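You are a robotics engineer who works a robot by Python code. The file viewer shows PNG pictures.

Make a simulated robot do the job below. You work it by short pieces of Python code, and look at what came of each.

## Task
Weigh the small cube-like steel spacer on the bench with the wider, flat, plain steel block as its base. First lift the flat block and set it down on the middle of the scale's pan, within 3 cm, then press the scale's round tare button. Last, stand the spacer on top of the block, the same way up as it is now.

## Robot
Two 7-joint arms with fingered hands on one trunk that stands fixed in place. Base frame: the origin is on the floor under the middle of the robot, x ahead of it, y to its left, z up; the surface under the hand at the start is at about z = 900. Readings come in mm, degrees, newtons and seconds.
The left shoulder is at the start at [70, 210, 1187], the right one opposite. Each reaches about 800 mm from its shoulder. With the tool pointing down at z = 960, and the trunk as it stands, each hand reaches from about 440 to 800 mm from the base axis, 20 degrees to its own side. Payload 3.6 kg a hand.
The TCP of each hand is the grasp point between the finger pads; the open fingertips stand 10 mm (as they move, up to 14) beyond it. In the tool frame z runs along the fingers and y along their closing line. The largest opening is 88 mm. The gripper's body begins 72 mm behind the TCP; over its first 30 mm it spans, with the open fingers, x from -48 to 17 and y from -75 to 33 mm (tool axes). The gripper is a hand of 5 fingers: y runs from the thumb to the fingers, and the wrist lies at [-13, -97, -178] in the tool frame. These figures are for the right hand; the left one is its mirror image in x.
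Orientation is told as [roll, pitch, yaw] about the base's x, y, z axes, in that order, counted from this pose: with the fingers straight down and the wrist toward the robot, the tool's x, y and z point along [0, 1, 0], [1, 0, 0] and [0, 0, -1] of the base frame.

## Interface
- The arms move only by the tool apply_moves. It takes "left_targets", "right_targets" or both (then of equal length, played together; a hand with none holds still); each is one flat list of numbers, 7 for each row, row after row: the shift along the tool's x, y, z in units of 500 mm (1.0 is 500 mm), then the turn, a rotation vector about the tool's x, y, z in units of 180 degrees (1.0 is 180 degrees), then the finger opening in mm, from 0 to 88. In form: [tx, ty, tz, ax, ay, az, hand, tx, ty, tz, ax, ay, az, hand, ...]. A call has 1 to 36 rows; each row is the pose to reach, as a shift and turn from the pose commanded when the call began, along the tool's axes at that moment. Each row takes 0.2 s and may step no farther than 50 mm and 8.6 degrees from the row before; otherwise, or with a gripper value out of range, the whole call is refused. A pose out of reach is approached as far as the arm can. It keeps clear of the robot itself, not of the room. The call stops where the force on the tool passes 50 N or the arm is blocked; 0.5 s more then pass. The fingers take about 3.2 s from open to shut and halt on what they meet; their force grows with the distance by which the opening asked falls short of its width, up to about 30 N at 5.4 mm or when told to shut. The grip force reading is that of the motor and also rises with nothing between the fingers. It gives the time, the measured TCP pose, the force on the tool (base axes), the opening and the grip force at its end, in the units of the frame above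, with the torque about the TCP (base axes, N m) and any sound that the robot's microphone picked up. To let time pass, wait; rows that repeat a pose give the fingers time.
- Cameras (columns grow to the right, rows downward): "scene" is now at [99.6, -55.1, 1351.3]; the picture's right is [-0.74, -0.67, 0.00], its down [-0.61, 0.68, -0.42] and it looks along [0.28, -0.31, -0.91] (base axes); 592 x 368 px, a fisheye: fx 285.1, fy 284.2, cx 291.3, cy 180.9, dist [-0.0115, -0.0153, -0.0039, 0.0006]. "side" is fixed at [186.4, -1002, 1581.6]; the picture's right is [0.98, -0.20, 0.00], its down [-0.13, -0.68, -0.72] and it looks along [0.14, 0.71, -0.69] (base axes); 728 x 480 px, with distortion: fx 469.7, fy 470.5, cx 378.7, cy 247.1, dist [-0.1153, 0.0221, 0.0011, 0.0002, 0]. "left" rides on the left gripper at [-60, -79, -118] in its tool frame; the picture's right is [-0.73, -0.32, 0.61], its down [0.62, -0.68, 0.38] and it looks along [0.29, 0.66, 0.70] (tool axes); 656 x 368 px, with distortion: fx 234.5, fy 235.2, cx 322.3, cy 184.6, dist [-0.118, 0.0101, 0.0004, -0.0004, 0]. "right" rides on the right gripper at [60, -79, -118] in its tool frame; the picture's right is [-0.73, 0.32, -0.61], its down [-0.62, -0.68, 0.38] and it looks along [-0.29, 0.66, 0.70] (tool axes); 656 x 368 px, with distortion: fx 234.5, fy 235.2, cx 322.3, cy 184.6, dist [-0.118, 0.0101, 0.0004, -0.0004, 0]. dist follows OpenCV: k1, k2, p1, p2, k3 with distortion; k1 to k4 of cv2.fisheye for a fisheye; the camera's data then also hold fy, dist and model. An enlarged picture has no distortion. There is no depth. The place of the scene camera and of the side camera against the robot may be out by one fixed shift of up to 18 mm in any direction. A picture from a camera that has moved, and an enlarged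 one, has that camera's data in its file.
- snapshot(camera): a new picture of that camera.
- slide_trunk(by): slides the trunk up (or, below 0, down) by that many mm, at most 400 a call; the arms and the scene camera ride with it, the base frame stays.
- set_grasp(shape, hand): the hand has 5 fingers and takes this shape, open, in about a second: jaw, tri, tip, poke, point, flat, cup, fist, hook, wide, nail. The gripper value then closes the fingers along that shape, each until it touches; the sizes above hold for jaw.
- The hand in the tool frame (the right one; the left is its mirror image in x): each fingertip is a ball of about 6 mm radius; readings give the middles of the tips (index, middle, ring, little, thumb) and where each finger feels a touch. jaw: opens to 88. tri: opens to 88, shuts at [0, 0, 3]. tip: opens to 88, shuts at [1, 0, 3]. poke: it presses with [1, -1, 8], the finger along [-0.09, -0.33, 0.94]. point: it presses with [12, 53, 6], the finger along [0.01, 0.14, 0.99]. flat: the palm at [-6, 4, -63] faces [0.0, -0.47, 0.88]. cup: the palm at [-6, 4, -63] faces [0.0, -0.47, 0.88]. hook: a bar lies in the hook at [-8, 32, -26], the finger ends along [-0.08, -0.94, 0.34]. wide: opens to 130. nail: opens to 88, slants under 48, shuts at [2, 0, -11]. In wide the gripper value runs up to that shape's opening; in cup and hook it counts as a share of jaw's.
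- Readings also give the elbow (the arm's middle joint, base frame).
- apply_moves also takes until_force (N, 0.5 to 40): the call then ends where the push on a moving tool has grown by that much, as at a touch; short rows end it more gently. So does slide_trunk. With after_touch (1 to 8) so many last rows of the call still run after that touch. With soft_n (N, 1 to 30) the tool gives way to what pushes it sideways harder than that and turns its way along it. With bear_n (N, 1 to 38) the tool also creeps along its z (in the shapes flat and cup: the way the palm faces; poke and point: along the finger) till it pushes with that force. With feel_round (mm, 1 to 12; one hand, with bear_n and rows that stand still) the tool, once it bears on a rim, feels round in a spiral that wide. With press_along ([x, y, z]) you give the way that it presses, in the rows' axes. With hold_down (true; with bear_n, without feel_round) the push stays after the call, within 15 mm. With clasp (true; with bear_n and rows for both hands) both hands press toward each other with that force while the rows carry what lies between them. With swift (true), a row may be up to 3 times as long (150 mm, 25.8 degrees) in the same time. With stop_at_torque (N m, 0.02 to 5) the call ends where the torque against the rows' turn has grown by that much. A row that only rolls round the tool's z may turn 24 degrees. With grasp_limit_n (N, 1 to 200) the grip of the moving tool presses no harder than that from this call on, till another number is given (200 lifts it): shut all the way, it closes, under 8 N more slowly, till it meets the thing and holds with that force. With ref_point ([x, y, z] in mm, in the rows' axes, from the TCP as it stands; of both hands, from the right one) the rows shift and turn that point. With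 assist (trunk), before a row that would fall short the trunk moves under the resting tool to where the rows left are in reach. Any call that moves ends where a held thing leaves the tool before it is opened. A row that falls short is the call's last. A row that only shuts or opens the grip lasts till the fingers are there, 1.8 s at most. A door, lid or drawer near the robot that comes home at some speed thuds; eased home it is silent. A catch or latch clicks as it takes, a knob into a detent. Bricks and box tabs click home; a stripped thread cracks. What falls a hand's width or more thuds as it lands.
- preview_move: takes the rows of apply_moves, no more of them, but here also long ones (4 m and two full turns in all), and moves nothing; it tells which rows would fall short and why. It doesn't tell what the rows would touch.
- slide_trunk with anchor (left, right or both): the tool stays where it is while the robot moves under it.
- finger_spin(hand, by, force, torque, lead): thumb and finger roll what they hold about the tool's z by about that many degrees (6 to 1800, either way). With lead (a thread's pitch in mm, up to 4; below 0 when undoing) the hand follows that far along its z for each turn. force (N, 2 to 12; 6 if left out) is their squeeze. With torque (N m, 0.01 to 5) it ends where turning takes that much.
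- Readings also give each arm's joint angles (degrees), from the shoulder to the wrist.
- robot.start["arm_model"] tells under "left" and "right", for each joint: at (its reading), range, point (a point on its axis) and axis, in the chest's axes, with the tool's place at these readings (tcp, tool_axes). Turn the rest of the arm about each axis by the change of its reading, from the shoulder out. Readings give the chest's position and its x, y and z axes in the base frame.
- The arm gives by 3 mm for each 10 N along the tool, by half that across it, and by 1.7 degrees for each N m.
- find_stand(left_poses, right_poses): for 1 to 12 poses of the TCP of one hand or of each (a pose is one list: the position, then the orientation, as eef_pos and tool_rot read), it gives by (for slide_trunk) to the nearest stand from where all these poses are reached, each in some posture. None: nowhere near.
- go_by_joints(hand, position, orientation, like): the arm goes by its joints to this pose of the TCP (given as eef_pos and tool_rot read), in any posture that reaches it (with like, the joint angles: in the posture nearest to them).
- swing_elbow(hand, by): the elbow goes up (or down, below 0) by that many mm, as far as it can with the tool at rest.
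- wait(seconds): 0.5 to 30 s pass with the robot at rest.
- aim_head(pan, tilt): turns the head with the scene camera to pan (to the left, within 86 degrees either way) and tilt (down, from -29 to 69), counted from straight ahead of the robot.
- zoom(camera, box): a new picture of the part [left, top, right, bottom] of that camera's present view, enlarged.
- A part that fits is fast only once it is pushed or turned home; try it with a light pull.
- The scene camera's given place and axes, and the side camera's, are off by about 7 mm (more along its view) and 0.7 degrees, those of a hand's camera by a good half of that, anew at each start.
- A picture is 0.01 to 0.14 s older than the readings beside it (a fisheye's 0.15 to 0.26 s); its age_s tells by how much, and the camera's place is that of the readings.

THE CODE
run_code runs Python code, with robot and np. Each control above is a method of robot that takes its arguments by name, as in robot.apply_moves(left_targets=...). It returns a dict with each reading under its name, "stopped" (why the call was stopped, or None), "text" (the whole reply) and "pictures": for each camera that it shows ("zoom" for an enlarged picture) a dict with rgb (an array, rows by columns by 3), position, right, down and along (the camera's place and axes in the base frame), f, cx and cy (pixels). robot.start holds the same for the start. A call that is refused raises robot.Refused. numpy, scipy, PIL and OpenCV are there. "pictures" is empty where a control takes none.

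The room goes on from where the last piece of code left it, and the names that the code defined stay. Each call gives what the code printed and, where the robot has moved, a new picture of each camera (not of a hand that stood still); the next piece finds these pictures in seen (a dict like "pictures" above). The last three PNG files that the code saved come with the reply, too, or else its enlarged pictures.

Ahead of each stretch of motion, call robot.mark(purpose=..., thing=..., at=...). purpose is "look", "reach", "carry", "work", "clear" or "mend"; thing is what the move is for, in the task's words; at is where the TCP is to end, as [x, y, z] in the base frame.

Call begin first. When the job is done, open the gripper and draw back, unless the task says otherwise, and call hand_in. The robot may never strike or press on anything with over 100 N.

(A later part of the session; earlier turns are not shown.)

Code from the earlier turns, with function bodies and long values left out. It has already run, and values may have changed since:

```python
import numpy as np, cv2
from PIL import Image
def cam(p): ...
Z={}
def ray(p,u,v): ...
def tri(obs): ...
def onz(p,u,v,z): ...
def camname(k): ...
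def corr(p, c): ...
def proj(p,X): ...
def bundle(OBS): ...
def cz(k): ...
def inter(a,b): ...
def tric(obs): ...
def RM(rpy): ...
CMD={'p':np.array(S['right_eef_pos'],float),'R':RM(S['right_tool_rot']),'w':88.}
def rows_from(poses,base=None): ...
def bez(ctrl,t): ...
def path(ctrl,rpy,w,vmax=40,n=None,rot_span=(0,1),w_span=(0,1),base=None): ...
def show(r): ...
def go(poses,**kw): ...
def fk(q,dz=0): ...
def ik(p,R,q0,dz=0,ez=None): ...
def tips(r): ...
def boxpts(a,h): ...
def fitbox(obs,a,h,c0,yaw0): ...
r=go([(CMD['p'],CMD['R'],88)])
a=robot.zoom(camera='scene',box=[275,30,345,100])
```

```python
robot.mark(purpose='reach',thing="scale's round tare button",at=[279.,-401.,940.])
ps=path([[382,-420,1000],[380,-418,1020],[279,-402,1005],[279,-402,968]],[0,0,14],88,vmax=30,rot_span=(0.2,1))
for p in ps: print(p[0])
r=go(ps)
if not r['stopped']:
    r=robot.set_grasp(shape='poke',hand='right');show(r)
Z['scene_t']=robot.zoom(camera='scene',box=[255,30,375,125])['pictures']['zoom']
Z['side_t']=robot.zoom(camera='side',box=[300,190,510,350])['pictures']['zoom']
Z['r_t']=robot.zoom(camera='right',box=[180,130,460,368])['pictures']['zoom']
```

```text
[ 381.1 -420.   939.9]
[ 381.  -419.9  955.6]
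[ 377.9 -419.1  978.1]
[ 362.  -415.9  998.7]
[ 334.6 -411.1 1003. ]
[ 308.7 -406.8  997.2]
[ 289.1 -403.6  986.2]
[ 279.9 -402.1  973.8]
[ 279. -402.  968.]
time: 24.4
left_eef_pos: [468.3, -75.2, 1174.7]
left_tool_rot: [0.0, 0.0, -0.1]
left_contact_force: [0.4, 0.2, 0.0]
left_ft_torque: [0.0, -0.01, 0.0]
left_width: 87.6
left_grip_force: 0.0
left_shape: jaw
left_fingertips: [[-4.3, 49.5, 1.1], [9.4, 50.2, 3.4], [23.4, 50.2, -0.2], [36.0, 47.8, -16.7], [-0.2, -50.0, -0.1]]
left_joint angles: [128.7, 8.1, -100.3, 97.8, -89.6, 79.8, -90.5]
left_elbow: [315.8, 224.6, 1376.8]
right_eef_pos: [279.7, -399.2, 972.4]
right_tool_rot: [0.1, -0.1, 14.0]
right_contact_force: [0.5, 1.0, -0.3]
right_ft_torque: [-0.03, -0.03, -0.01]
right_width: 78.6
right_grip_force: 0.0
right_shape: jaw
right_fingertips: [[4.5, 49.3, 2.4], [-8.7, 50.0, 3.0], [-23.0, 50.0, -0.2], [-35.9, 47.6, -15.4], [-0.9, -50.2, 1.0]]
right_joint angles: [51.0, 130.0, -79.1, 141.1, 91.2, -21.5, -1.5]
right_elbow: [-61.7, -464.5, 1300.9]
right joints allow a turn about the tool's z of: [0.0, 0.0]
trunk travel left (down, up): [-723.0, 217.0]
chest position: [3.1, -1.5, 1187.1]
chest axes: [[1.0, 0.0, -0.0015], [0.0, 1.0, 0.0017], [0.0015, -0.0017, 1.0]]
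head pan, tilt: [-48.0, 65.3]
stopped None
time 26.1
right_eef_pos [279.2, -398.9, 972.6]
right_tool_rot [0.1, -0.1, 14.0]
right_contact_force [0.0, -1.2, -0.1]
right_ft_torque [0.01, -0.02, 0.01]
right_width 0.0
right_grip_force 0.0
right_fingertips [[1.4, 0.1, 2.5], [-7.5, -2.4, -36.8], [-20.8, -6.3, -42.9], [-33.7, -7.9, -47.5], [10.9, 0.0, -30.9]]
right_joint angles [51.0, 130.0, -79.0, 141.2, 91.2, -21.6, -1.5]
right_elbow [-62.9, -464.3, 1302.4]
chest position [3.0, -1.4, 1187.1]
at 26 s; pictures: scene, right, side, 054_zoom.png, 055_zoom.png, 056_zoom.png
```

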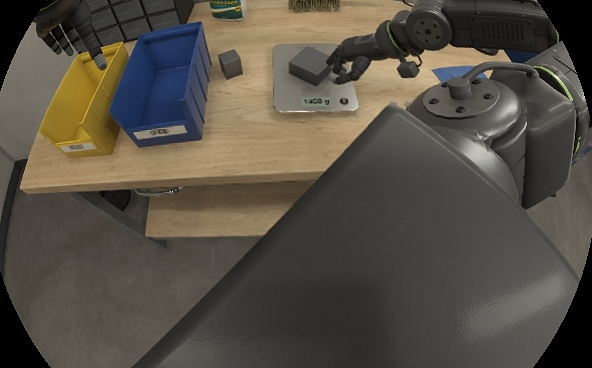

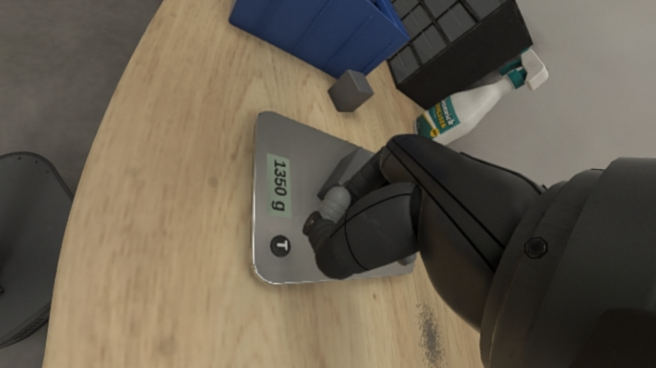

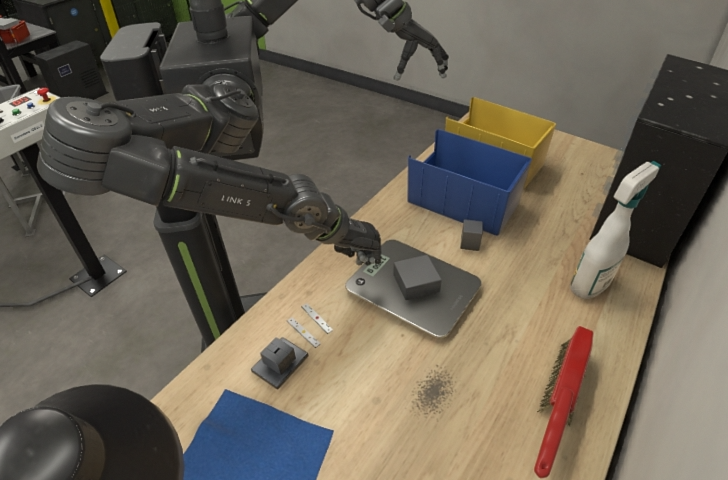

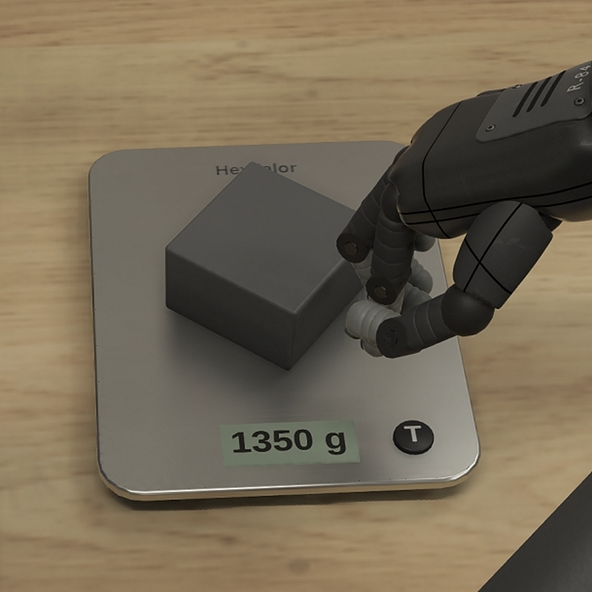

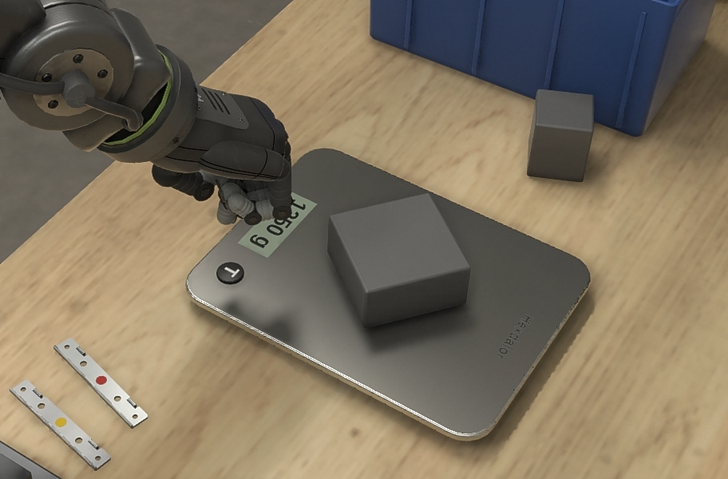

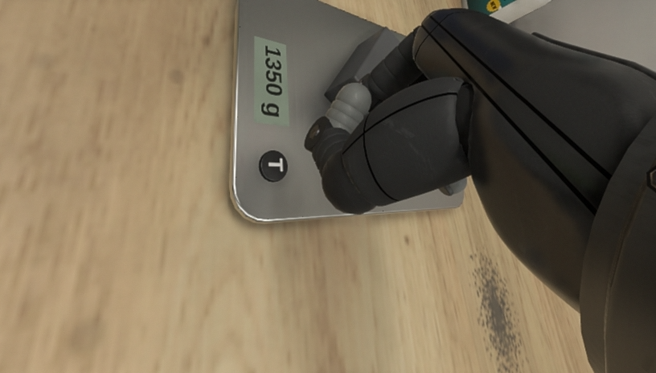

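```python
print('button',tric([('r_t',273.5,166),('scene_t',413,436),('side_t',231,272)]),onz(cz('r_t'),273.5,166,920.5))
print(tips(r)[0],[proj(cz(k),tips(r)[0]) for k in ('r_t','scene_t','side_t')])
ob=[('scene_t','Q',164,248),('scene_t','P',295,314),('scene_t','R',253,160),('scene_t','q',165,308),('scene_t','p',289,371),('side_t','P',327,213),('side_t','Q',429,193),('side_t','R',471,267),('side_t','S',366,291),('side_t','s',364,328),('side_t','r',467,304)]
print(fitbox(ob,69,33.4,[381,-425,936],7))
print(tric([('scene_t',164,248),('side_t',429,193)]),tric([('scene_t',295,314),('side_t',327,213)]),tric([('scene_t',253,160),('side_t',471,267)]))
CMD.update(p=np.array(r['right_eef_pos'],float),w=0)
print(robot.preview_move(right_targets=rows_from([([279,-401,935],CMD['R'],0),([279,-401,920],CMD['R'],0)]))['text'])
```

```text
button (array([ 277.7, -400.2,  919.5]), [0.9, 0.3, 0.7]) [ 276.3 -400.5  920.5]
[ 279.  -397.5  970.1] [array([323.7, 136. ]), array([429.3, 352.1]), array([229.4, 214.5])]
(array([ 381.5, -423.5,  935.3,   -0.5,    0.7,    6.2]), np.float64(1.7940903532267498))
(array([ 412.5, -385.3,  951.2]), [0.1, 0.1]) (array([ 342.8, -392. ,  953.1]), [0.0, 0.0]) (array([ 419.5, -454.4,  952.1]), [0.2, 0.2])
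every row is in reach
right fingertips at the last pose, as now bent (base frame): [[278.0, -400.0, 915.0], [277.0, -410.0, 955.0], [277.0, -424.0, 961.0], [278.0, -436.0, 965.0], [275.0, -391.0, 949.0]]
at 26 s; pictures: scene, side
```

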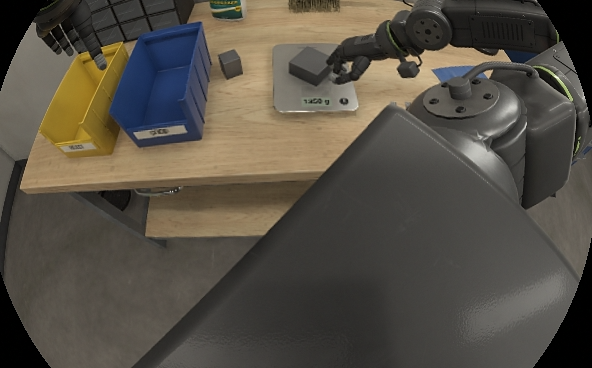

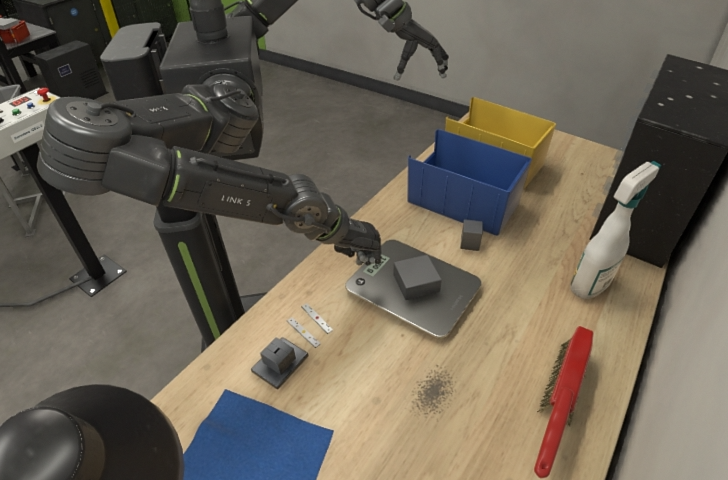

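```python
for k,c,b in [('scene_f','scene',[315,50,375,112]),('side_f','side',[330,230,400,295]),('r_f','right',[260,160,400,270])]:
    Z[k]=robot.zoom(camera=c,box=b)['pictures']['zoom']
    im=np.ascontiguousarray(np.clip(Z[k]['rgb']*1.5,0,255).astype(np.uint8))
    for i,t in enumerate(tips(r)):
        u,v=proj(cz(k),t);cv2.circle(im,(int(u),int(v)),4,(255,0,0) if i==0 else (0,255,0),1)
    Image.fromarray(im).save(k+'.png')
```

```text
at 26 s; pictures: scene_f.png, side_f.png, r_f.png
```

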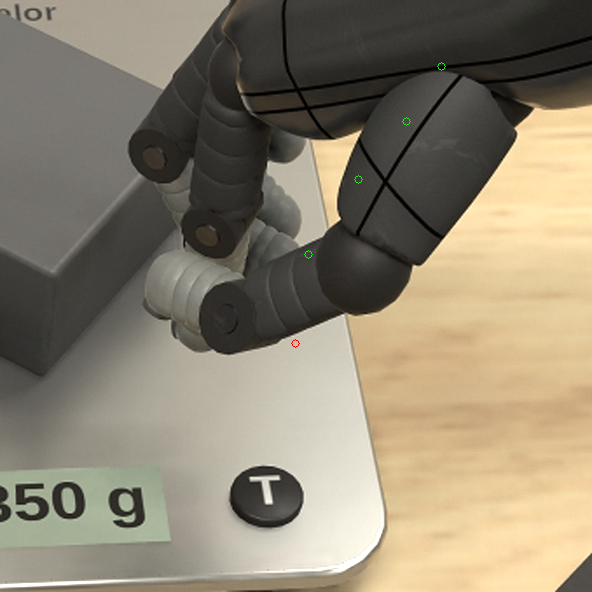

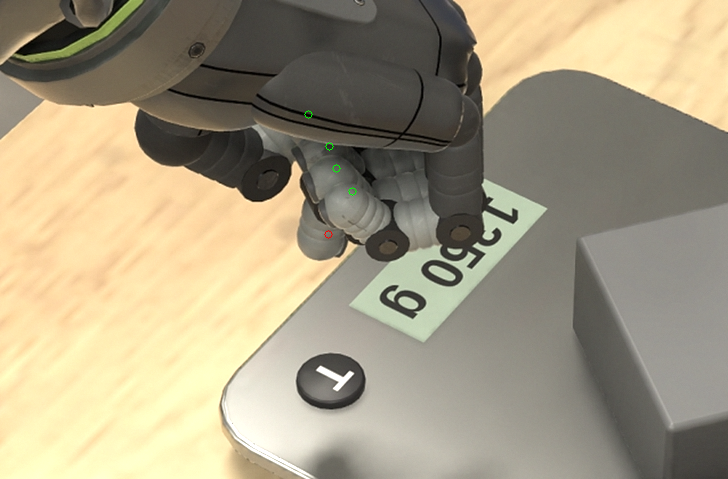

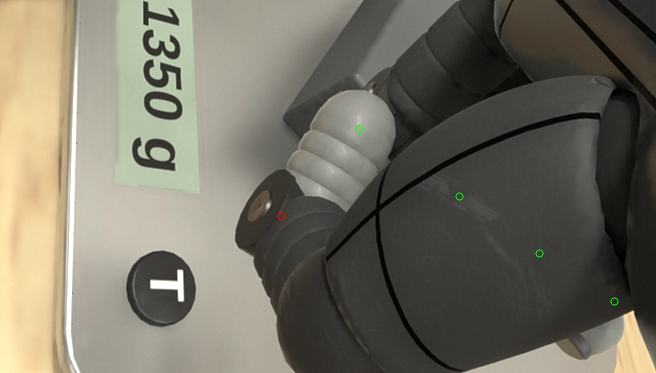

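```python
Rn=RM(r['right_tool_rot']);pn=np.array(r['right_eef_pos'])
def tl(x): return (x[0]-pn)@Rn,x[1]
print(cam(Z['scene_f']));print(cam(Z['scene_t']));print(cam(Z['scene_scale']))
print('btn',proj(cz('scene_f'),[277.7,-400.2,919.5]),proj(cz('side_f'),[277.7,-400.2,919.5]),proj(cz('r_f'),[277.7,-400.2,919.5]))
print('IP scene+r',tl(tric([('scene_f',228,318),('r_f',259,205)])))
print('IP side+r',tl(tric([('side_f',262,165),('r_f',270,215)])))
print('IP side+scene',tl(tric([('side_f',262,165),('scene_f',228,308)])))
print('thumb tip',tl(tric([('scene_f',172,280),('r_f',358,125)])))
print('index tip',tl(tric([('scene_f',195,330),('side_f',320,238)])))
print('MCP',tl(tric([('scene_f',365,270),('side_f',165,130),('r_f',335,315)])))
print(tips(r),[proj(cz('scene_f'),t) for t in tips(r)])
```

```text
{'position': array([  99.5,  -55.1, 1351.1]), 'right': array([-0.7, -0.7, -0. ]), 'down': array([-0.6,  0.7, -0.4]), 'along': array([ 0.3, -0.3, -0.9]), 'f': 2208.4, 'cx': -161.0, 'cy': 1139.3, 'age_s': 0.251}
{'position': array([  99.5,  -55.1, 1351.1]), 'right': array([-0.7, -0.7, -0. ]), 'down': array([-0.6,  0.7, -0.4]), 'along': array([ 0.3, -0.3, -0.9]), 'f': 1229.3, 'cx': 175.4, 'cy': 795.1, 'age_s': 0.251}
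{'position': array([  99.6,  -55.1, 1351.3]), 'right': array([-0.7, -0.7,  0. ]), 'down': array([-0.6,  0.7, -0.4]), 'along': array([ 0.3, -0.3, -0.9]), 'f': 1229.3, 'cx': 175.4, 'cy': 795.1, 'age_s': 0.229}
btn [267.1 494. ] [330.9 380.4] [162.6 284.2]
IP scene+r (array([-3.3, 14.3, 14.6]), [6.8, 6.8])
IP side+r (array([ 12.7, -13. , -16.5]), [0.9, 0.9])
IP side+scene (array([ 19. ,   1.5, -13.4]), [11.6, 11.6])
thumb tip (array([-7.6, 34.1,  5.4]), [1.2, 1.2])
index tip (array([ 7.9, 11.3,  6.9]), [11.2, 11.2])
MCP (array([ 12.7, -27.4, -36.2]), [14.3, 8.6, 8.0])
[[ 279.  -397.5  970.1]
 [ 278.6 -406.8 1009.4]
 [ 278.1 -420.7 1015.5]
 [ 279.6 -433.6 1020. ]
 [ 276.5 -388.4 1003.5]] [array([295.2, 343.4]), array([358.3, 179.3]), array([406. , 121.4]), array([441.1,  67. ]), array([308.3, 254.3])]
at 26 s; pictures: none, as the robot has not moved
```

```python
BT=np.array([277.7,-400.2,920.])
TP=BT-CMD['R']@np.array([1.2,-0.5,8.5]);print(TP)
r=go(path([TP+[0,0,10]],[0,0,14],0,n=4))
for k,c,b in [('scene_f','scene',[315,58,375,120]),('side_f','side',[330,235,400,300]),('r_f','right',[260,160,400,270])]:
    Z[k]=robot.zoom(camera=c,box=b)['pictures']['zoom']
    im=np.ascontiguousarray(np.clip(Z[k]['rgb']*1.5,0,255).astype(np.uint8))
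    for i,t in enumerate(tips(r)):
        u,v=proj(cz(k),t);cv2.circle(im,(int(u),int(v)),4,(255,0,0) if i==0 else (0,255,0),1)
    Image.fromarray(im).save(k+'.png')
```

```text
[ 278.5 -401.2  928.5]
time: 27.4
left_eef_pos: [468.2, -75.1, 1174.8]
left_tool_rot: [0.0, 0.0, -0.1]
left_contact_force: [0.2, 0.8, 0.1]
left_ft_torque: [-0.01, 0.04, 0.03]
left_width: 87.6
left_grip_force: 0.1
left_shape: jaw
left_fingertips: [[-4.3, 49.5, 1.1], [9.4, 50.2, 3.4], [23.4, 50.2, -0.2], [36.0, 47.8, -16.7], [-0.2, -50.0, -0.1]]
left_joint angles: [128.8, 8.2, -100.3, 97.8, -89.6, 79.8, -90.5]
left_elbow: [311.0, 225.5, 1376.1]
right_eef_pos: [278.0, -401.9, 937.2]
right_tool_rot: [0.1, -0.1, 14.0]
right_contact_force: [0.2, -0.9, 0.1]
right_ft_torque: [-0.01, 0.01, -0.01]
right_width: 0.0
right_grip_force: 0.0
right_shape: poke
right_fingertips: [[2.1, -1.6, 1.9], [-7.7, -2.2, -39.3], [-21.9, -5.8, -45.6], [-30.9, -8.0, -50.2], [5.8, -3.6, -34.3]]
right_joint angles: [50.3, 125.6, -85.5, 139.2, 77.3, -17.4, 7.4]
right_elbow: [-48.6, -475.6, 1285.6]
right joints allow a turn about the tool's z of: [0.0, 0.0]
trunk travel left (down, up): [-723.0, 217.0]
chest position: [3.1, -1.5, 1187.1]
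chest axes: [[1.0, 0.0, -0.0015], [0.0, 1.0, 0.0017], [0.0015, -0.0017, 1.0]]
head pan, tilt: [-48.0, 65.3]
at 27 s; pictures: scene, right, side, scene_f.png, side_f.png, r_f.png
```

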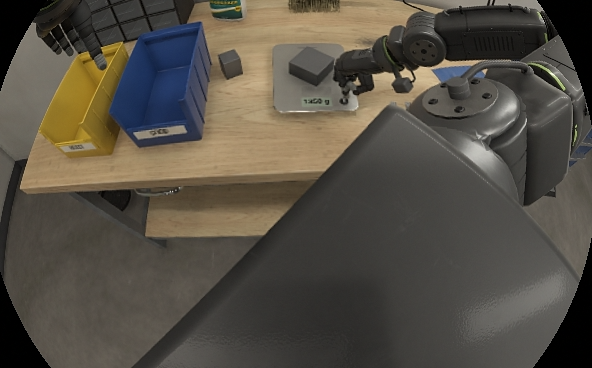

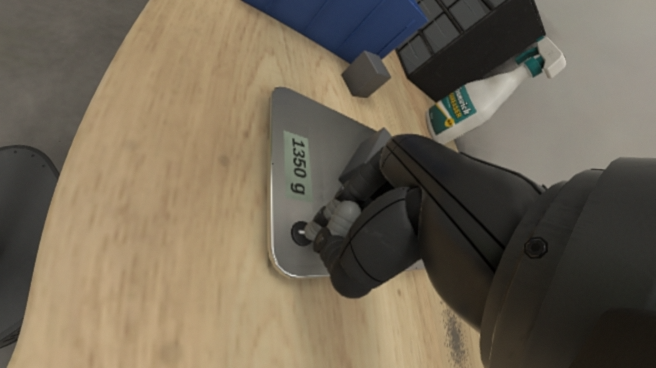

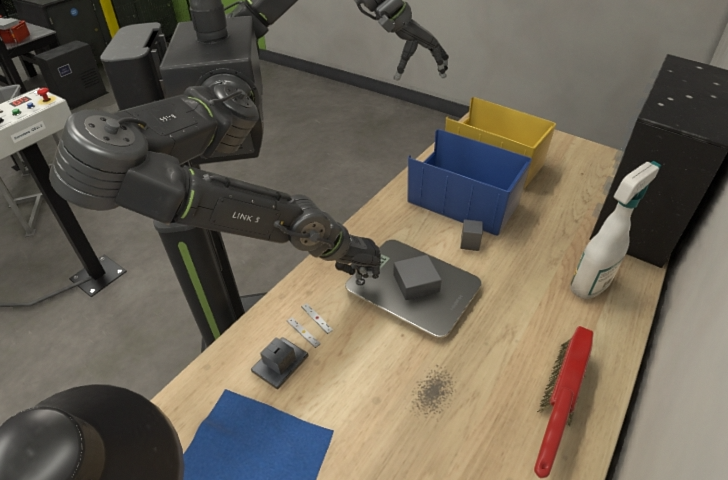

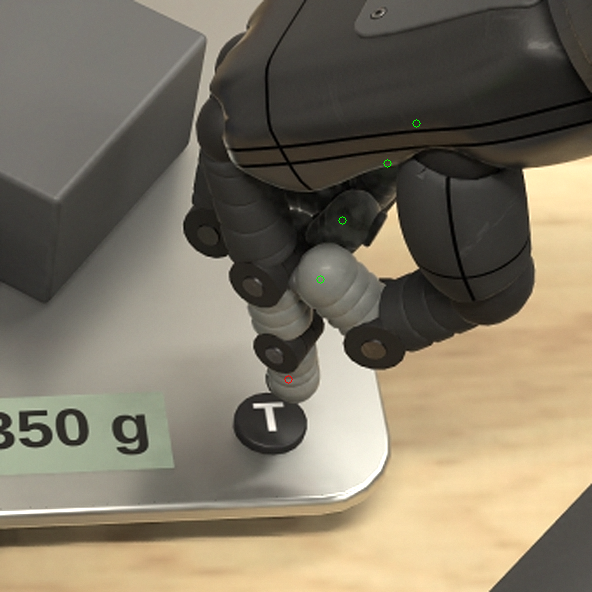

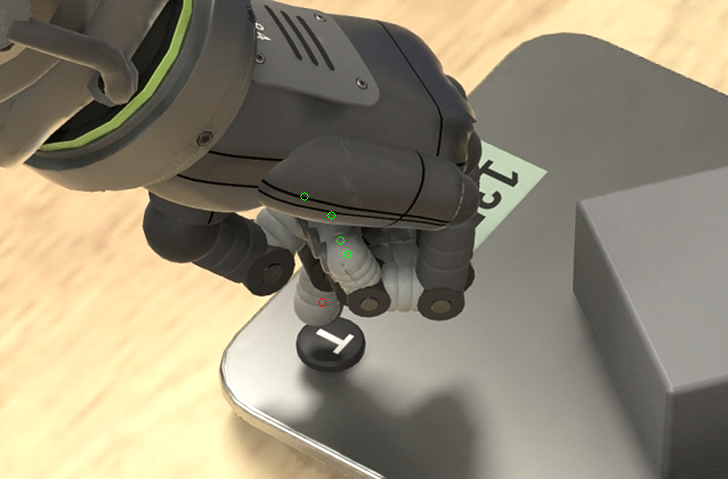

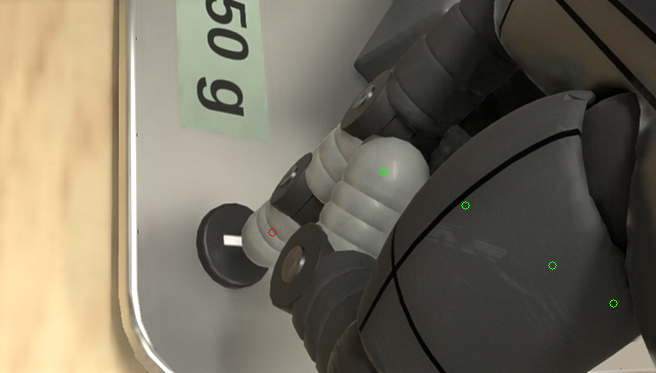

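```python
robot.mark(purpose='work',thing="scale's round tare button",at=[280.,-402.,927.])
p0=CMD['p'].copy()
ps=[(p0+[min(2.2,d*0.5),0,-d],CMD['R'],0) for d in (3,6,8,9.5,11,12.5,14,15.5,17)]
pe=ps[-1][0]
ps+=[(pe+[0,0,d],CMD['R'],0) for d in (4,14,26)]
r=go(ps,until_force=6,after_touch=3)
a=robot.zoom(camera='right',box=[230,110,430,290])
a=robot.zoom(camera='scene',box=[265,40,375,125])
```

```text
time: 31.6
left_eef_pos: [468.3, -75.2, 1174.8]
left_tool_rot: [0.0, 0.0, -0.1]
left_contact_force: [-0.3, 0.1, -0.1]
left_ft_torque: [-0.01, 0.02, 0.02]
left_width: 87.6
left_grip_force: 0.1
left_shape: jaw
left_fingertips: [[-4.3, 49.5, 1.1], [9.4, 50.2, 3.4], [23.4, 50.2, -0.2], [36.0, 47.8, -16.7], [-0.2, -50.0, -0.1]]
left_joint angles: [128.8, 8.2, -100.3, 97.8, -89.6, 79.8, -90.5]
left_elbow: [313.4, 224.5, 1374.0]
right_eef_pos: [278.8, -402.2, 952.1]
right_tool_rot: [0.1, -0.1, 14.1]
right_contact_force: [-0.2, 0.1, -0.4]
right_ft_torque: [0.01, 0.02, -0.01]
right_width: 0.0
right_grip_force: 0.0
right_shape: poke
right_fingertips: [[2.3, 0.5, 2.8], [-7.7, -2.2, -39.3], [-21.9, -5.8, -45.6], [-30.9, -8.0, -50.2], [5.3, -1.4, -33.9]]
right_joint angles: [48.3, 127.6, -81.5, 139.7, 84.4, -17.7, 2.8]
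right_elbow: [-50.2, -472.2, 1299.6]
right joints allow a turn about the tool's z of: [0.0, 0.0]
a touch in row 8; it went on from row 10
trunk travel left (down, up): [-723.0, 217.0]
chest position: [3.1, -1.5, 1187.1]
chest axes: [[1.0, 0.0, -0.0015], [0.0, 1.0, 0.0017], [0.0015, -0.0017, 1.0]]
head pan, tilt: [-48.0, 65.3]
heard: click
at 32 s; pictures: scene, right, side, 069_zoom.png, 070_zoom.png
```

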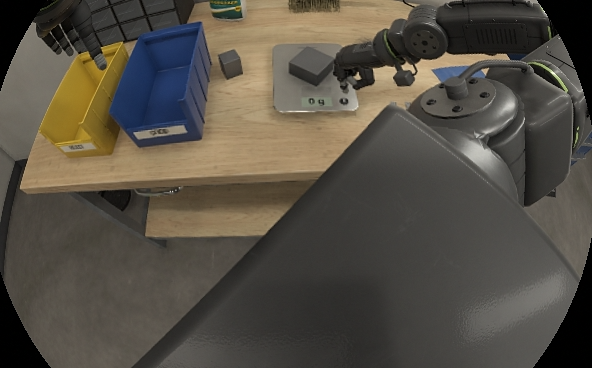

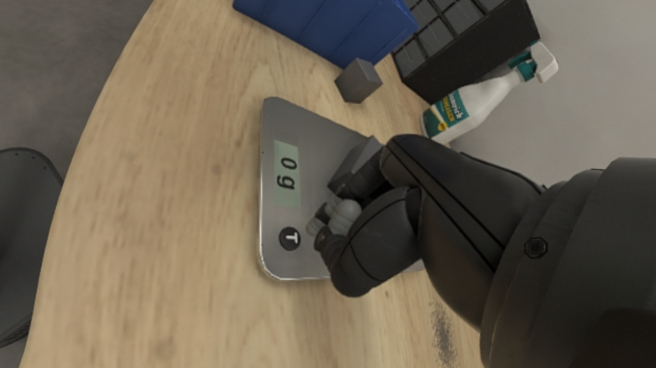

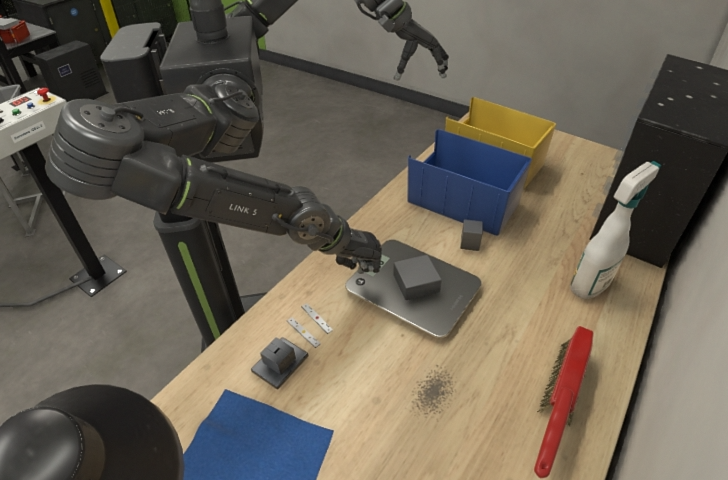

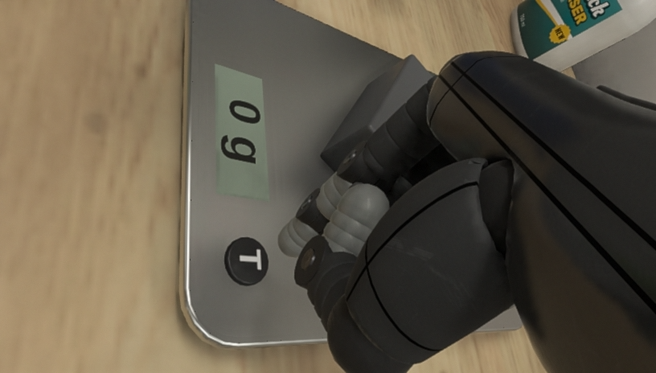

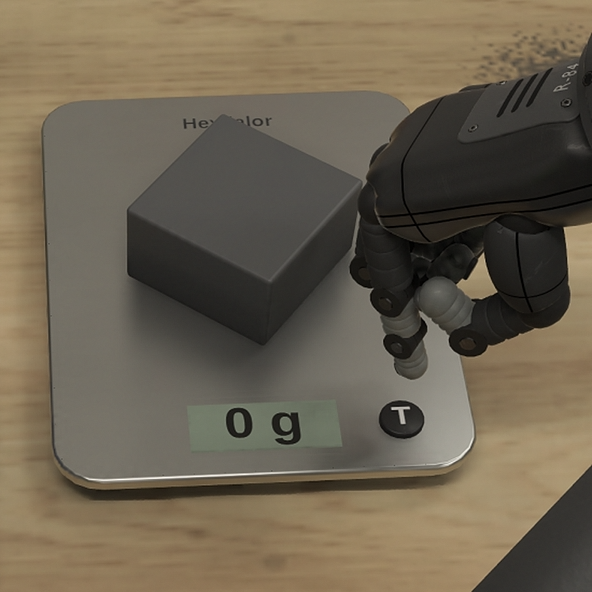

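```python
CMD.update(p=np.array(r['right_eef_pos'],float))
robot.mark(purpose='reach',thing='steel spacer',at=[529.,-321.,930.])
ps=path([[282,-402,1025],[340,-395,1025],[490,-348,1005]],[0,0,-20.7],0,vmax=38,rot_span=(0.2,1))
for p in ps: print(p[0])
pv=robot.preview_move(right_targets=rows_from(ps+[([529,-321,975],RM([0,0,-20.7]),0),([529,-321,930],RM([0,0,-20.7]),0)]))['text'];print(pv)
if pv.startswith('every'):
    r=go(ps)
    if not r['stopped']:
        r=robot.set_grasp(shape='tri',hand='right');show(r)
        Z['r_s2']=robot.zoom(camera='right',box=[230,110,430,290])['pictures']['zoom']
        Z['side_s2']=robot.zoom(camera='side',box=[390,130,540,270])['pictures']['zoom']
```

```text
[ 279.2 -402.2  958. ]
[ 282.  -401.8  974.1]
[ 293.3 -400.   995.4]
[ 318.5 -395.1 1010.6]
[ 350.8 -387.6 1016. ]
[ 384.5 -378.9 1016. ]
[ 416.8 -369.9 1013.6]
[ 445.6 -361.6 1010.6]
[ 468.9 -354.5 1007.8]
[ 484.4 -349.8 1005.7]
[ 490. -348. 1005.]
every row is in reach
right fingertips at the last pose, as now bent (base frame): [[532.0, -319.0, 927.0], [524.0, -327.0, 970.0], [517.0, -338.0, 976.0], [511.0, -347.0, 981.0], [530.0, -315.0, 964.0]]
time: 34.4
left_eef_pos: [468.2, -75.2, 1174.7]
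left_tool_rot: [0.0, 0.0, 0.0]
left_contact_force: [-0.1, 0.2, -0.4]
left_ft_torque: [0.0, 0.02, 0.01]
left_width: 87.6
left_grip_force: 0.1
left_shape: jaw
left_fingertips: [[-4.3, 49.5, 1.1], [9.4, 50.2, 3.4], [23.4, 50.2, -0.2], [36.0, 47.8, -16.7], [-0.2, -50.0, -0.1]]
left_joint angles: [129.0, 8.2, -100.1, 97.7, -89.3, 80.1, -90.6]
left_elbow: [310.9, 226.5, 1377.1]
right_eef_pos: [489.6, -348.8, 1003.8]
right_tool_rot: [0.1, -0.2, -20.7]
right_contact_force: [0.3, 0.0, 0.7]
right_ft_torque: [0.01, 0.01, -0.01]
right_width: 0.0
right_grip_force: 0.0
right_shape: poke
right_fingertips: [[2.3, 0.5, 2.8], [-7.7, -2.2, -39.3], [-21.9, -5.8, -45.6], [-30.9, -8.0, -50.2], [5.3, -1.4, -33.9]]
right_joint angles: [59.0, 76.1, -55.6, 122.0, 52.5, -80.6, 64.8]
right_elbow: [162.6, -502.9, 1150.2]
right joints allow a turn about the tool's z of: [0.0, -100.0]
trunk travel left (down, up): [-723.0, 217.0]
chest position: [2.4, -0.6, 1184.8]
chest axes: [[1.0, 0.0001, -0.0024], [-0.0001, 1.0, 0.0016], [0.0024, -0.0016, 1.0]]
head pan, tilt: [-48.0, 65.3]
stopped None
time 35.3
right_eef_pos [489.5, -348.5, 1003.9]
right_tool_rot [0.2, -0.1, -20.6]
right_contact_force [-0.3, -0.6, 0.0]
right_ft_torque [0.01, 0.01, 0.01]
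right_width 79.1
right_grip_force 0.0
right_fingertips [[5.7, 42.9, 3.9], [-8.0, 42.8, 3.1], [-21.9, -5.8, -45.6], [-31.1, -6.7, -51.1], [-0.2, -47.6, 2.4]]
right_joint angles [59.1, 76.1, -55.7, 122.0, 52.7, -80.6, 64.8]
right_elbow [162.6, -502.9, 1150.2]
chest position [2.4, -0.6, 1184.8]
at 35 s; pictures: scene, right, side, 075_zoom.png, 076_zoom.png
```

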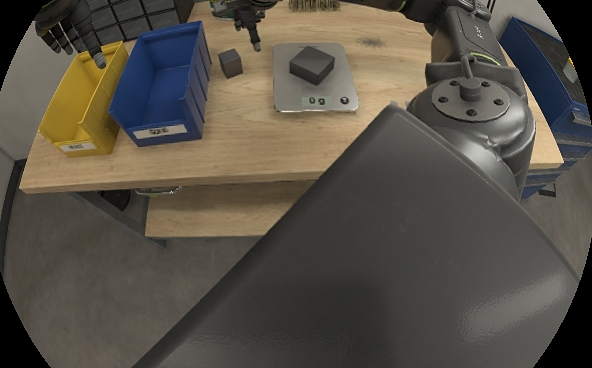

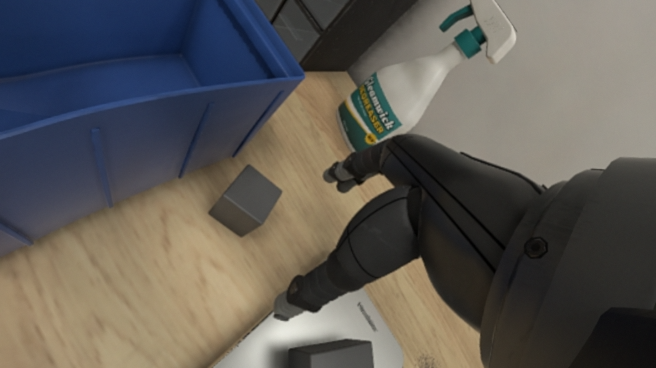

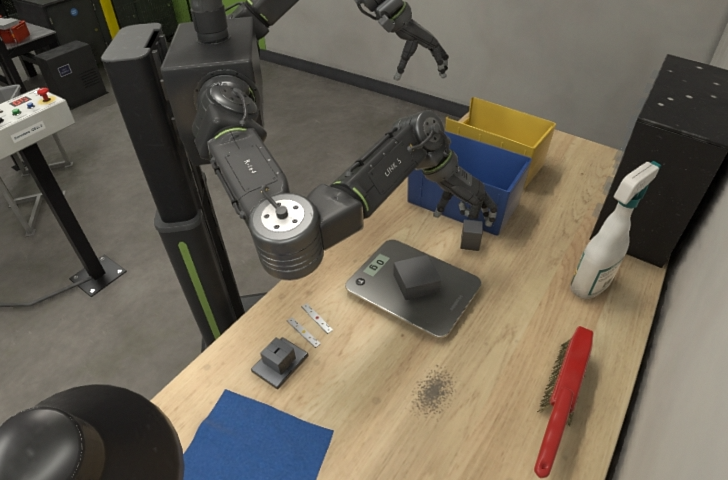

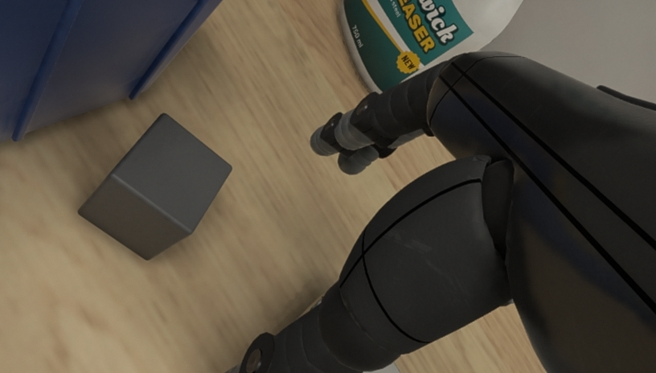

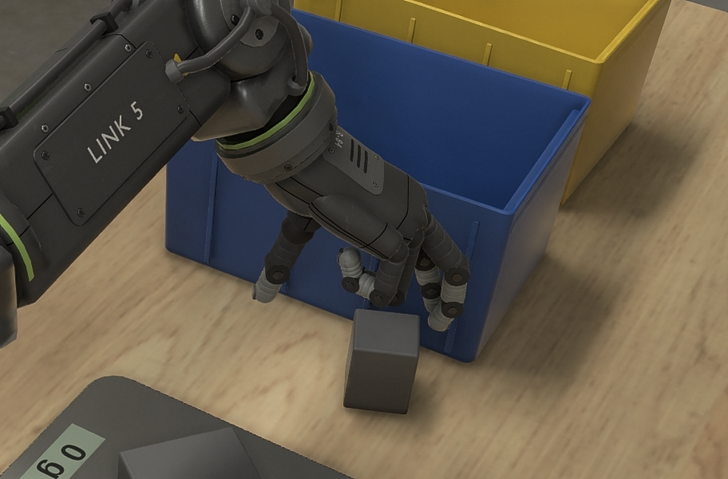

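```python
ob=[('r_s2','Q',163,111),('r_s2','R',234,166),('r_s2','S',192,233),('r_s2','P',111,173),('r_s2','p',76,212),('r_s2','s',147,261)]
for k,c,u,v in ob: print(c,onz(cz(k),u,v,948.6 if c.isupper() else 900))
print(np.mean([onz(cz(k),u,v,948.6) for k,c,u,v in ob[:4]],0))
def ontoolx(k,u,v,x,p,R):
    o,d=ray(cz(k),u,v);o=(o-p)@R;d=d@R;return o+d*(x-o[0])/d[0]
pp=np.array([278,-401.9,937.2]);Rp=RM([0.1,-0.1,14])
print('little DIP/PIP',ontoolx('side_f',369,304,-39,pp,Rp),ontoolx('side_f',442,305,-41,pp,Rp))
print('middle PIP',ontoolx('scene_f',205,235,-1,pp,Rp))
print('ring low',ontoolx('side_f',402,312,-26,pp,Rp))
Z['l_s2']=robot.zoom(camera='left',box=[470,20,656,220])['pictures']['zoom']
Z['side_s3']=robot.zoom(camera='side',box=[435,180,510,240])['pictures']['zoom']
Z['r_full']=robot.snapshot(camera='right')['pictures']['right']
print('rim',onz(cz('r_full'),303,77,1024.5),onz(cz('r_full'),100,108,1024.5),'rib',onz(cz('r_full'),235,156,905),onz(cz('r_full'),181,178,905))
```

```text
Q [ 552.5 -309.7  948.6]
R [ 539.1 -347.   948.6]
S [ 502.5 -333.   948.6]
P [ 516.9 -296.6  948.6]
p [ 516.2 -295.9  900. ]
s [ 502.  -332.4  900. ]
[ 527.8 -321.6  948.6]
little DIP/PIP [-39.   -6.2 -39.7] [-41.   12.2 -32.8]
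middle PIP [ -1.   26.6 -27.7]
ring low [-26.    8.2 -17.5]
rim [ 592.2 -312.5 1024.5] [ 497.9 -225.3 1024.5] rib [ 584.3 -304.6  905. ] [ 539.1 -263.7  905. ]
at 35 s; pictures: 078_zoom.png, 079_zoom.png
```

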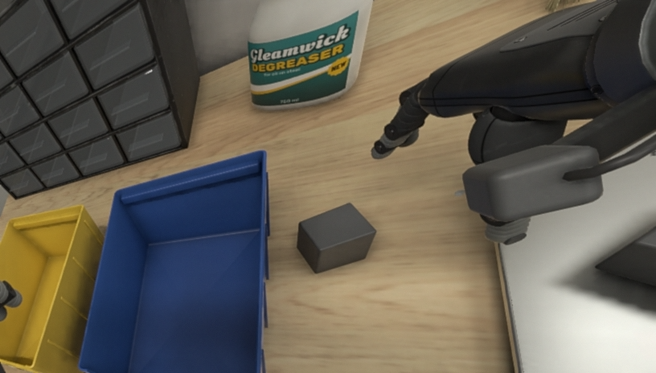

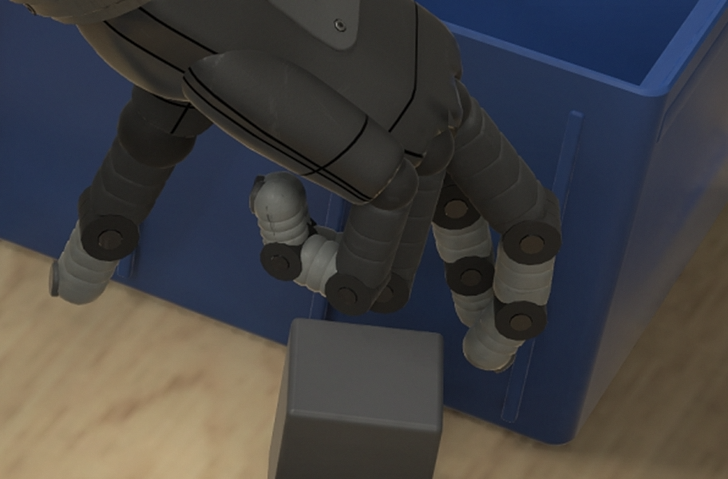

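```python
CMD.update(p=np.array(r['right_eef_pos'],float),w=79)
SP=np.array([528.2,-321.6,936.])+0.8*CMD['R'][:,0]
robot.mark(purpose='reach',thing='steel spacer',at=[float(x) for x in SP])
r=go(path([[520,-327,1000],SP+[0,0,55],SP+[0,0,28]],[0,0,-20.7],62,n=6))
if not r['stopped'] and np.linalg.norm(np.array(r['right_eef_pos'])-CMD['p'])<4:
    r=go(path([SP],[0,0,-20.7],62,n=4),until_force=5)
    if not r['stopped']:
        r=go([(CMD['p'],CMD['R'],0)]*2)
Z['side_s4']=robot.zoom(camera='side',box=[425,180,520,260])['pictures']['zoom']
Z['l_s4']=robot.zoom(camera='left',box=[470,60,656,240])['pictures']['zoom']
Z['r_s4']=robot.zoom(camera='right',box=[230,130,430,310])['pictures']['zoom']
```

```text
time: 37.1
left_eef_pos: [468.3, -75.1, 1174.8]
left_tool_rot: [0.0, 0.0, -0.1]
left_contact_force: [0.4, 0.6, -0.4]
left_ft_torque: [0.0, 0.03, -0.03]
left_width: 87.6
left_grip_force: 0.0
left_shape: jaw
left_fingertips: [[-4.3, 49.5, 1.1], [9.4, 50.2, 3.4], [23.4, 50.2, -0.2], [36.0, 47.8, -16.7], [-0.2, -50.0, -0.1]]
left_joint angles: [128.9, 8.1, -100.2, 98.0, -89.6, 79.9, -90.3]
left_elbow: [313.4, 224.8, 1374.2]
right_eef_pos: [529.7, -321.0, 963.9]
right_tool_rot: [0.1, -0.1, -20.6]
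right_contact_force: [0.0, 0.6, 0.1]
right_ft_torque: [0.0, 0.01, -0.02]
right_width: 62.0
right_grip_force: 0.1
right_shape: tri
right_fingertips: [[6.5, 37.0, 3.7], [-6.7, 36.6, 1.9], [-21.9, -5.8, -45.6], [-31.1, -6.7, -51.1], [-0.4, -38.1, 3.4]]
right_joint angles: [70.3, 67.8, -74.5, 114.2, 47.4, -76.0, 70.3]
right_elbow: [207.9, -484.9, 1148.2]
right joints allow a turn about the tool's z of: [10.0, -110.0]
trunk travel left (down, up): [-723.0, 217.0]
chest position: [3.6, -2.0, 1186.6]
chest axes: [[1.0, 0.0, -0.0027], [0.0, 1.0, 0.0015], [0.0027, -0.0015, 1.0]]
head pan, tilt: [-48.0, 65.3]
time: 38.8
left_eef_pos: [468.3, -75.1, 1174.8]
left_tool_rot: [0.0, 0.0, -0.1]
left_contact_force: [0.4, -0.1, 0.2]
left_ft_torque: [0.03, -0.01, -0.02]
left_width: 87.6
left_grip_force: 0.0
left_shape: jaw
left_fingertips: [[-4.3, 49.5, 1.1], [9.4, 50.2, 3.4], [23.4, 50.2, -0.2], [36.0, 47.8, -16.7], [-0.2, -50.0, -0.1]]
left_joint angles: [128.9, 8.1, -100.2, 98.0, -89.6, 79.9, -90.3]
left_elbow: [313.4, 224.8, 1374.2]
right_eef_pos: [529.8, -319.2, 936.4]
right_tool_rot: [0.2, -0.1, -20.6]
right_contact_force: [0.1, -0.6, 0.0]
right_ft_torque: [-0.02, -0.01, -0.01]
right_width: 62.0
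right_grip_force: 0.0
right_shape: tri
right_fingertips: [[6.5, 37.0, 3.7], [-6.7, 36.6, 1.9], [-21.9, -5.8, -45.6], [-31.1, -6.7, -51.1], [-0.4, -38.1, 3.4]]
right_joint angles: [67.1, 67.2, -75.7, 113.2, 44.0, -73.1, 72.2]
right_elbow: [207.0, -481.8, 1137.2]
right joints allow a turn about the tool's z of: [10.0, -120.0]
trunk travel left (down, up): [-723.0, 217.0]
chest position: [3.6, -1.9, 1186.6]
chest axes: [[1.0, 0.0, -0.0027], [0.0, 1.0, 0.0015], [0.0027, -0.0015, 1.0]]
head pan, tilt: [-48.0, 65.3]
time: 41.0
left_eef_pos: [468.2, -74.9, 1174.8]
left_tool_rot: [0.0, 0.0, 0.0]
left_contact_force: [0.2, 0.7, 0.3]
left_mean force: [-0.12, -0.21, 0.12]
left_ft_torque: [0.0, -0.04, 0.0]
left_width: 87.6
left_grip_force: 0.1
left_shape: jaw
left_fingertips: [[-4.3, 49.5, 1.1], [9.4, 50.2, 3.4], [23.4, 50.2, -0.2], [36.0, 47.8, -16.7], [-0.2, -50.0, -0.1]]
left_joint angles: [128.9, 8.1, -100.2, 98.0, -89.6, 79.9, -90.3]
left_elbow: [313.4, 224.8, 1374.2]
right_eef_pos: [530.0, -319.2, 936.1]
right_tool_rot: [0.1, -0.1, -20.5]
right_contact_force: [-1.7, 0.5, -0.2]
right_mean force: [0.25, 0.09, 0.22]
right_ft_torque: [0.06, 0.05, 0.05]
right_width: 28.0
right_grip_force: 29.5
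right_shape: tri
right_fingertips: [[7.7, 22.6, 2.7], [-7.6, 22.1, 2.7], [-21.4, -6.5, -52.3], [-30.7, -5.7, -56.9], [0.2, -24.4, 2.6]]
right_touch: [[8.0, 19.8, 3.0], [-8.9, 20.3, 2.5], -, -, [0.5, -19.8, 1.7]]
right_joint angles: [67.1, 67.2, -75.7, 113.1, 44.1, -73.0, 72.0]
right_elbow: [207.0, -481.8, 1137.2]
right joints allow a turn about the tool's z of: [10.0, -120.0]
trunk travel left (down, up): [-723.0, 217.0]
chest position: [3.6, -1.8, 1186.6]
chest axes: [[1.0, 0.0001, -0.0027], [-0.0001, 1.0, 0.0013], [0.0027, -0.0013, 1.0]]
head pan, tilt: [-48.0, 65.3]
at 41 s; pictures: scene, right, side, 084_zoom.png, 085_zoom.png, 086_zoom.png
```

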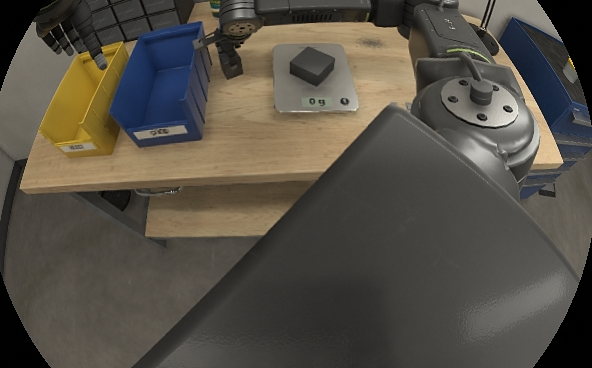

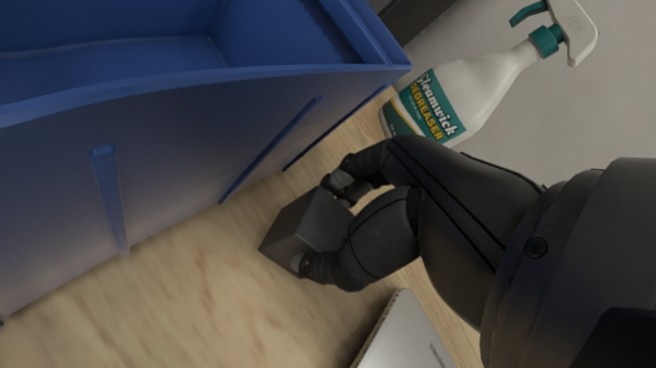

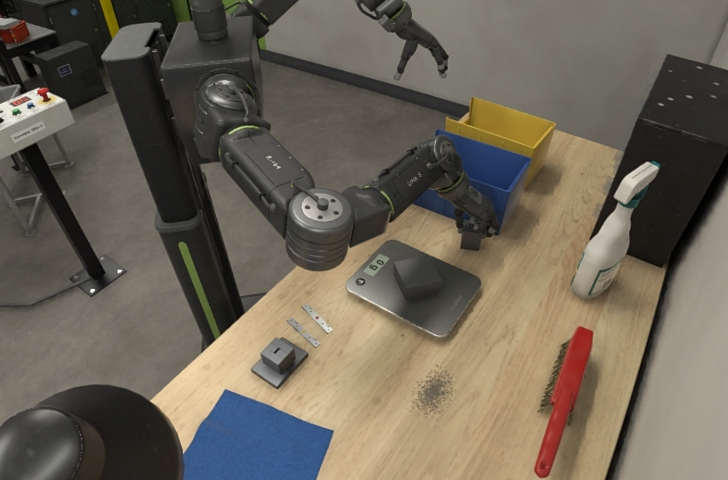

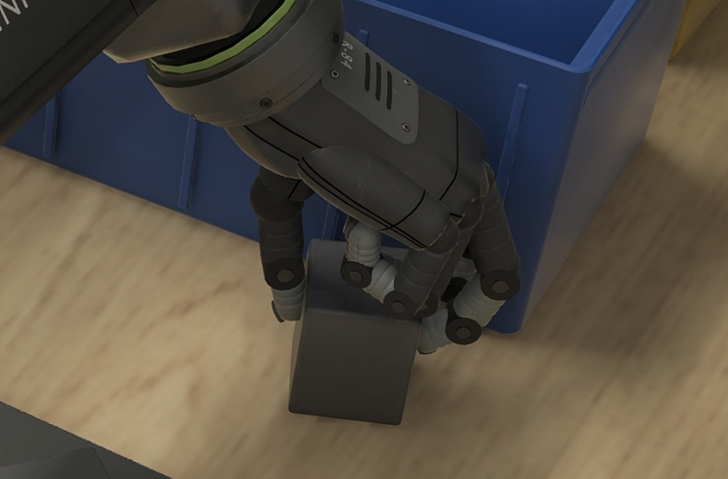

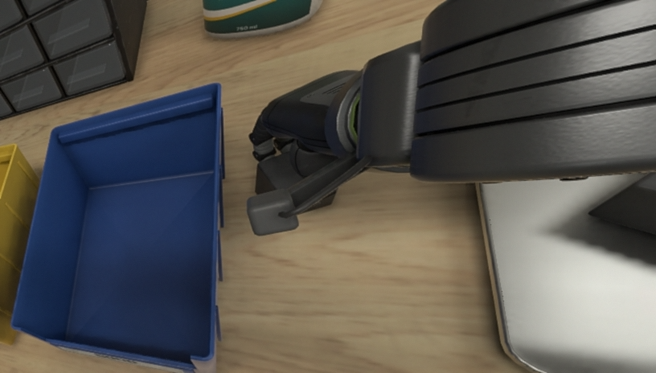

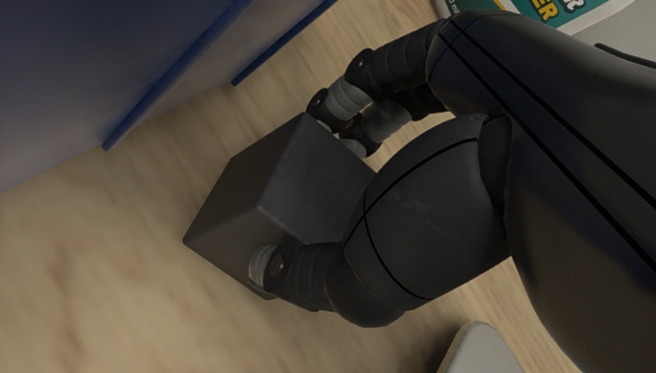

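```python
CMD.update(p=np.array(r['right_eef_pos'],float))
ST=np.array([381.2,-420.6,988.])
robot.mark(purpose='carry',thing='steel spacer',at=[float(x) for x in ST])
ps=path([[528,-321,1010],[500,-342,1045],ST+[0,0,55],ST+[0,0,13]],[0,0,6.2],0,vmax=28,rot_span=(0.25,0.95))
for p in ps: print(p[0])
pv=robot.preview_move(right_targets=rows_from(ps))['text'];print(pv)
if pv.startswith('every'):
    r=go(ps)
    Z['side_s5']=robot.zoom(camera='side',box=[375,220,475,305])['pictures']['zoom']
    Z['scene_s5']=robot.zoom(camera='scene',box=[275,20,350,95])['pictures']['zoom']
    Z['r_s5']=robot.zoom(camera='right',box=[230,130,430,310])['pictures']['zoom']
```

```text
[ 529.9 -319.3  939.7]
[ 529.2 -319.8  949.7]
[ 527.1 -321.4  965. ]
[ 521.6 -325.5  983.5]
[ 510.4 -333.3 1002. ]
[ 493.6 -345.  1016.6]
[ 473.3 -358.8 1025.7]
[ 451.9 -373.4 1030.1]
[ 431.  -387.4 1030.6]
[ 412.  -400.1 1027.7]
[ 396.3 -410.6 1021.8]
[ 385.6 -417.7 1013.3]
[ 381.5 -420.4 1004.6]
[ 381.2 -420.6 1001. ]
every row is in reach
right fingertips at the last pose, as now bent (base frame): [[403.0, -411.0, 999.0], [404.0, -428.0, 999.0], [377.0, -443.0, 1054.0], [378.0, -453.0, 1059.0], [357.0, -424.0, 999.0]]
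time: 45.2
left_eef_pos: [468.5, -75.5, 1174.6]
left_tool_rot: [0.0, 0.0, -0.1]
left_contact_force: [0.0, 0.2, 0.0]
left_ft_torque: [-0.01, -0.01, -0.02]
left_width: 87.6
left_grip_force: 0.0
left_shape: jaw
left_fingertips: [[-4.3, 49.5, 1.1], [9.4, 50.2, 3.4], [23.4, 50.2, -0.2], [36.0, 47.8, -16.7], [-0.2, -50.0, -0.1]]
left_joint angles: [128.8, 8.3, -100.3, 98.1, -89.7, 79.8, -90.3]
left_elbow: [312.4, 226.4, 1377.7]
right_eef_pos: [379.6, -421.6, 1002.4]
right_tool_rot: [0.3, -0.3, 6.1]
right_contact_force: [-0.5, 0.6, -6.3]
right_ft_torque: [0.0, 0.03, 0.0]
right_width: 26.5
right_grip_force: 29.4
right_shape: tri
right_fingertips: [[5.4, 21.9, 3.1], [-7.6, 22.1, 2.7], [-22.0, -3.7, -55.2], [-31.2, -5.2, -59.2], [-1.6, -24.2, 2.2]]
right_touch: [[5.5, 18.6, 2.7], [-8.9, 18.3, 2.9], -, -, [-1.9, -21.4, 2.2]]
right_joint angles: [72.4, 109.7, -78.1, 128.1, 81.1, -46.5, 17.7]
right_elbow: [-1.3, -508.1, 1216.0]
right joints allow a turn about the tool's z of: [50.0, -70.0]
trunk travel left (down, up): [-723.0, 217.0]
chest position: [3.3, -2.3, 1188.0]
chest axes: [[1.0, 0.0, -0.0023], [0.0, 1.0, 0.0024], [0.0023, -0.0024, 1.0]]
head pan, tilt: [-48.0, 65.3]
at 45 s; pictures: scene, right, side, 090_zoom.png, 091_zoom.png, 092_zoom.png
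```

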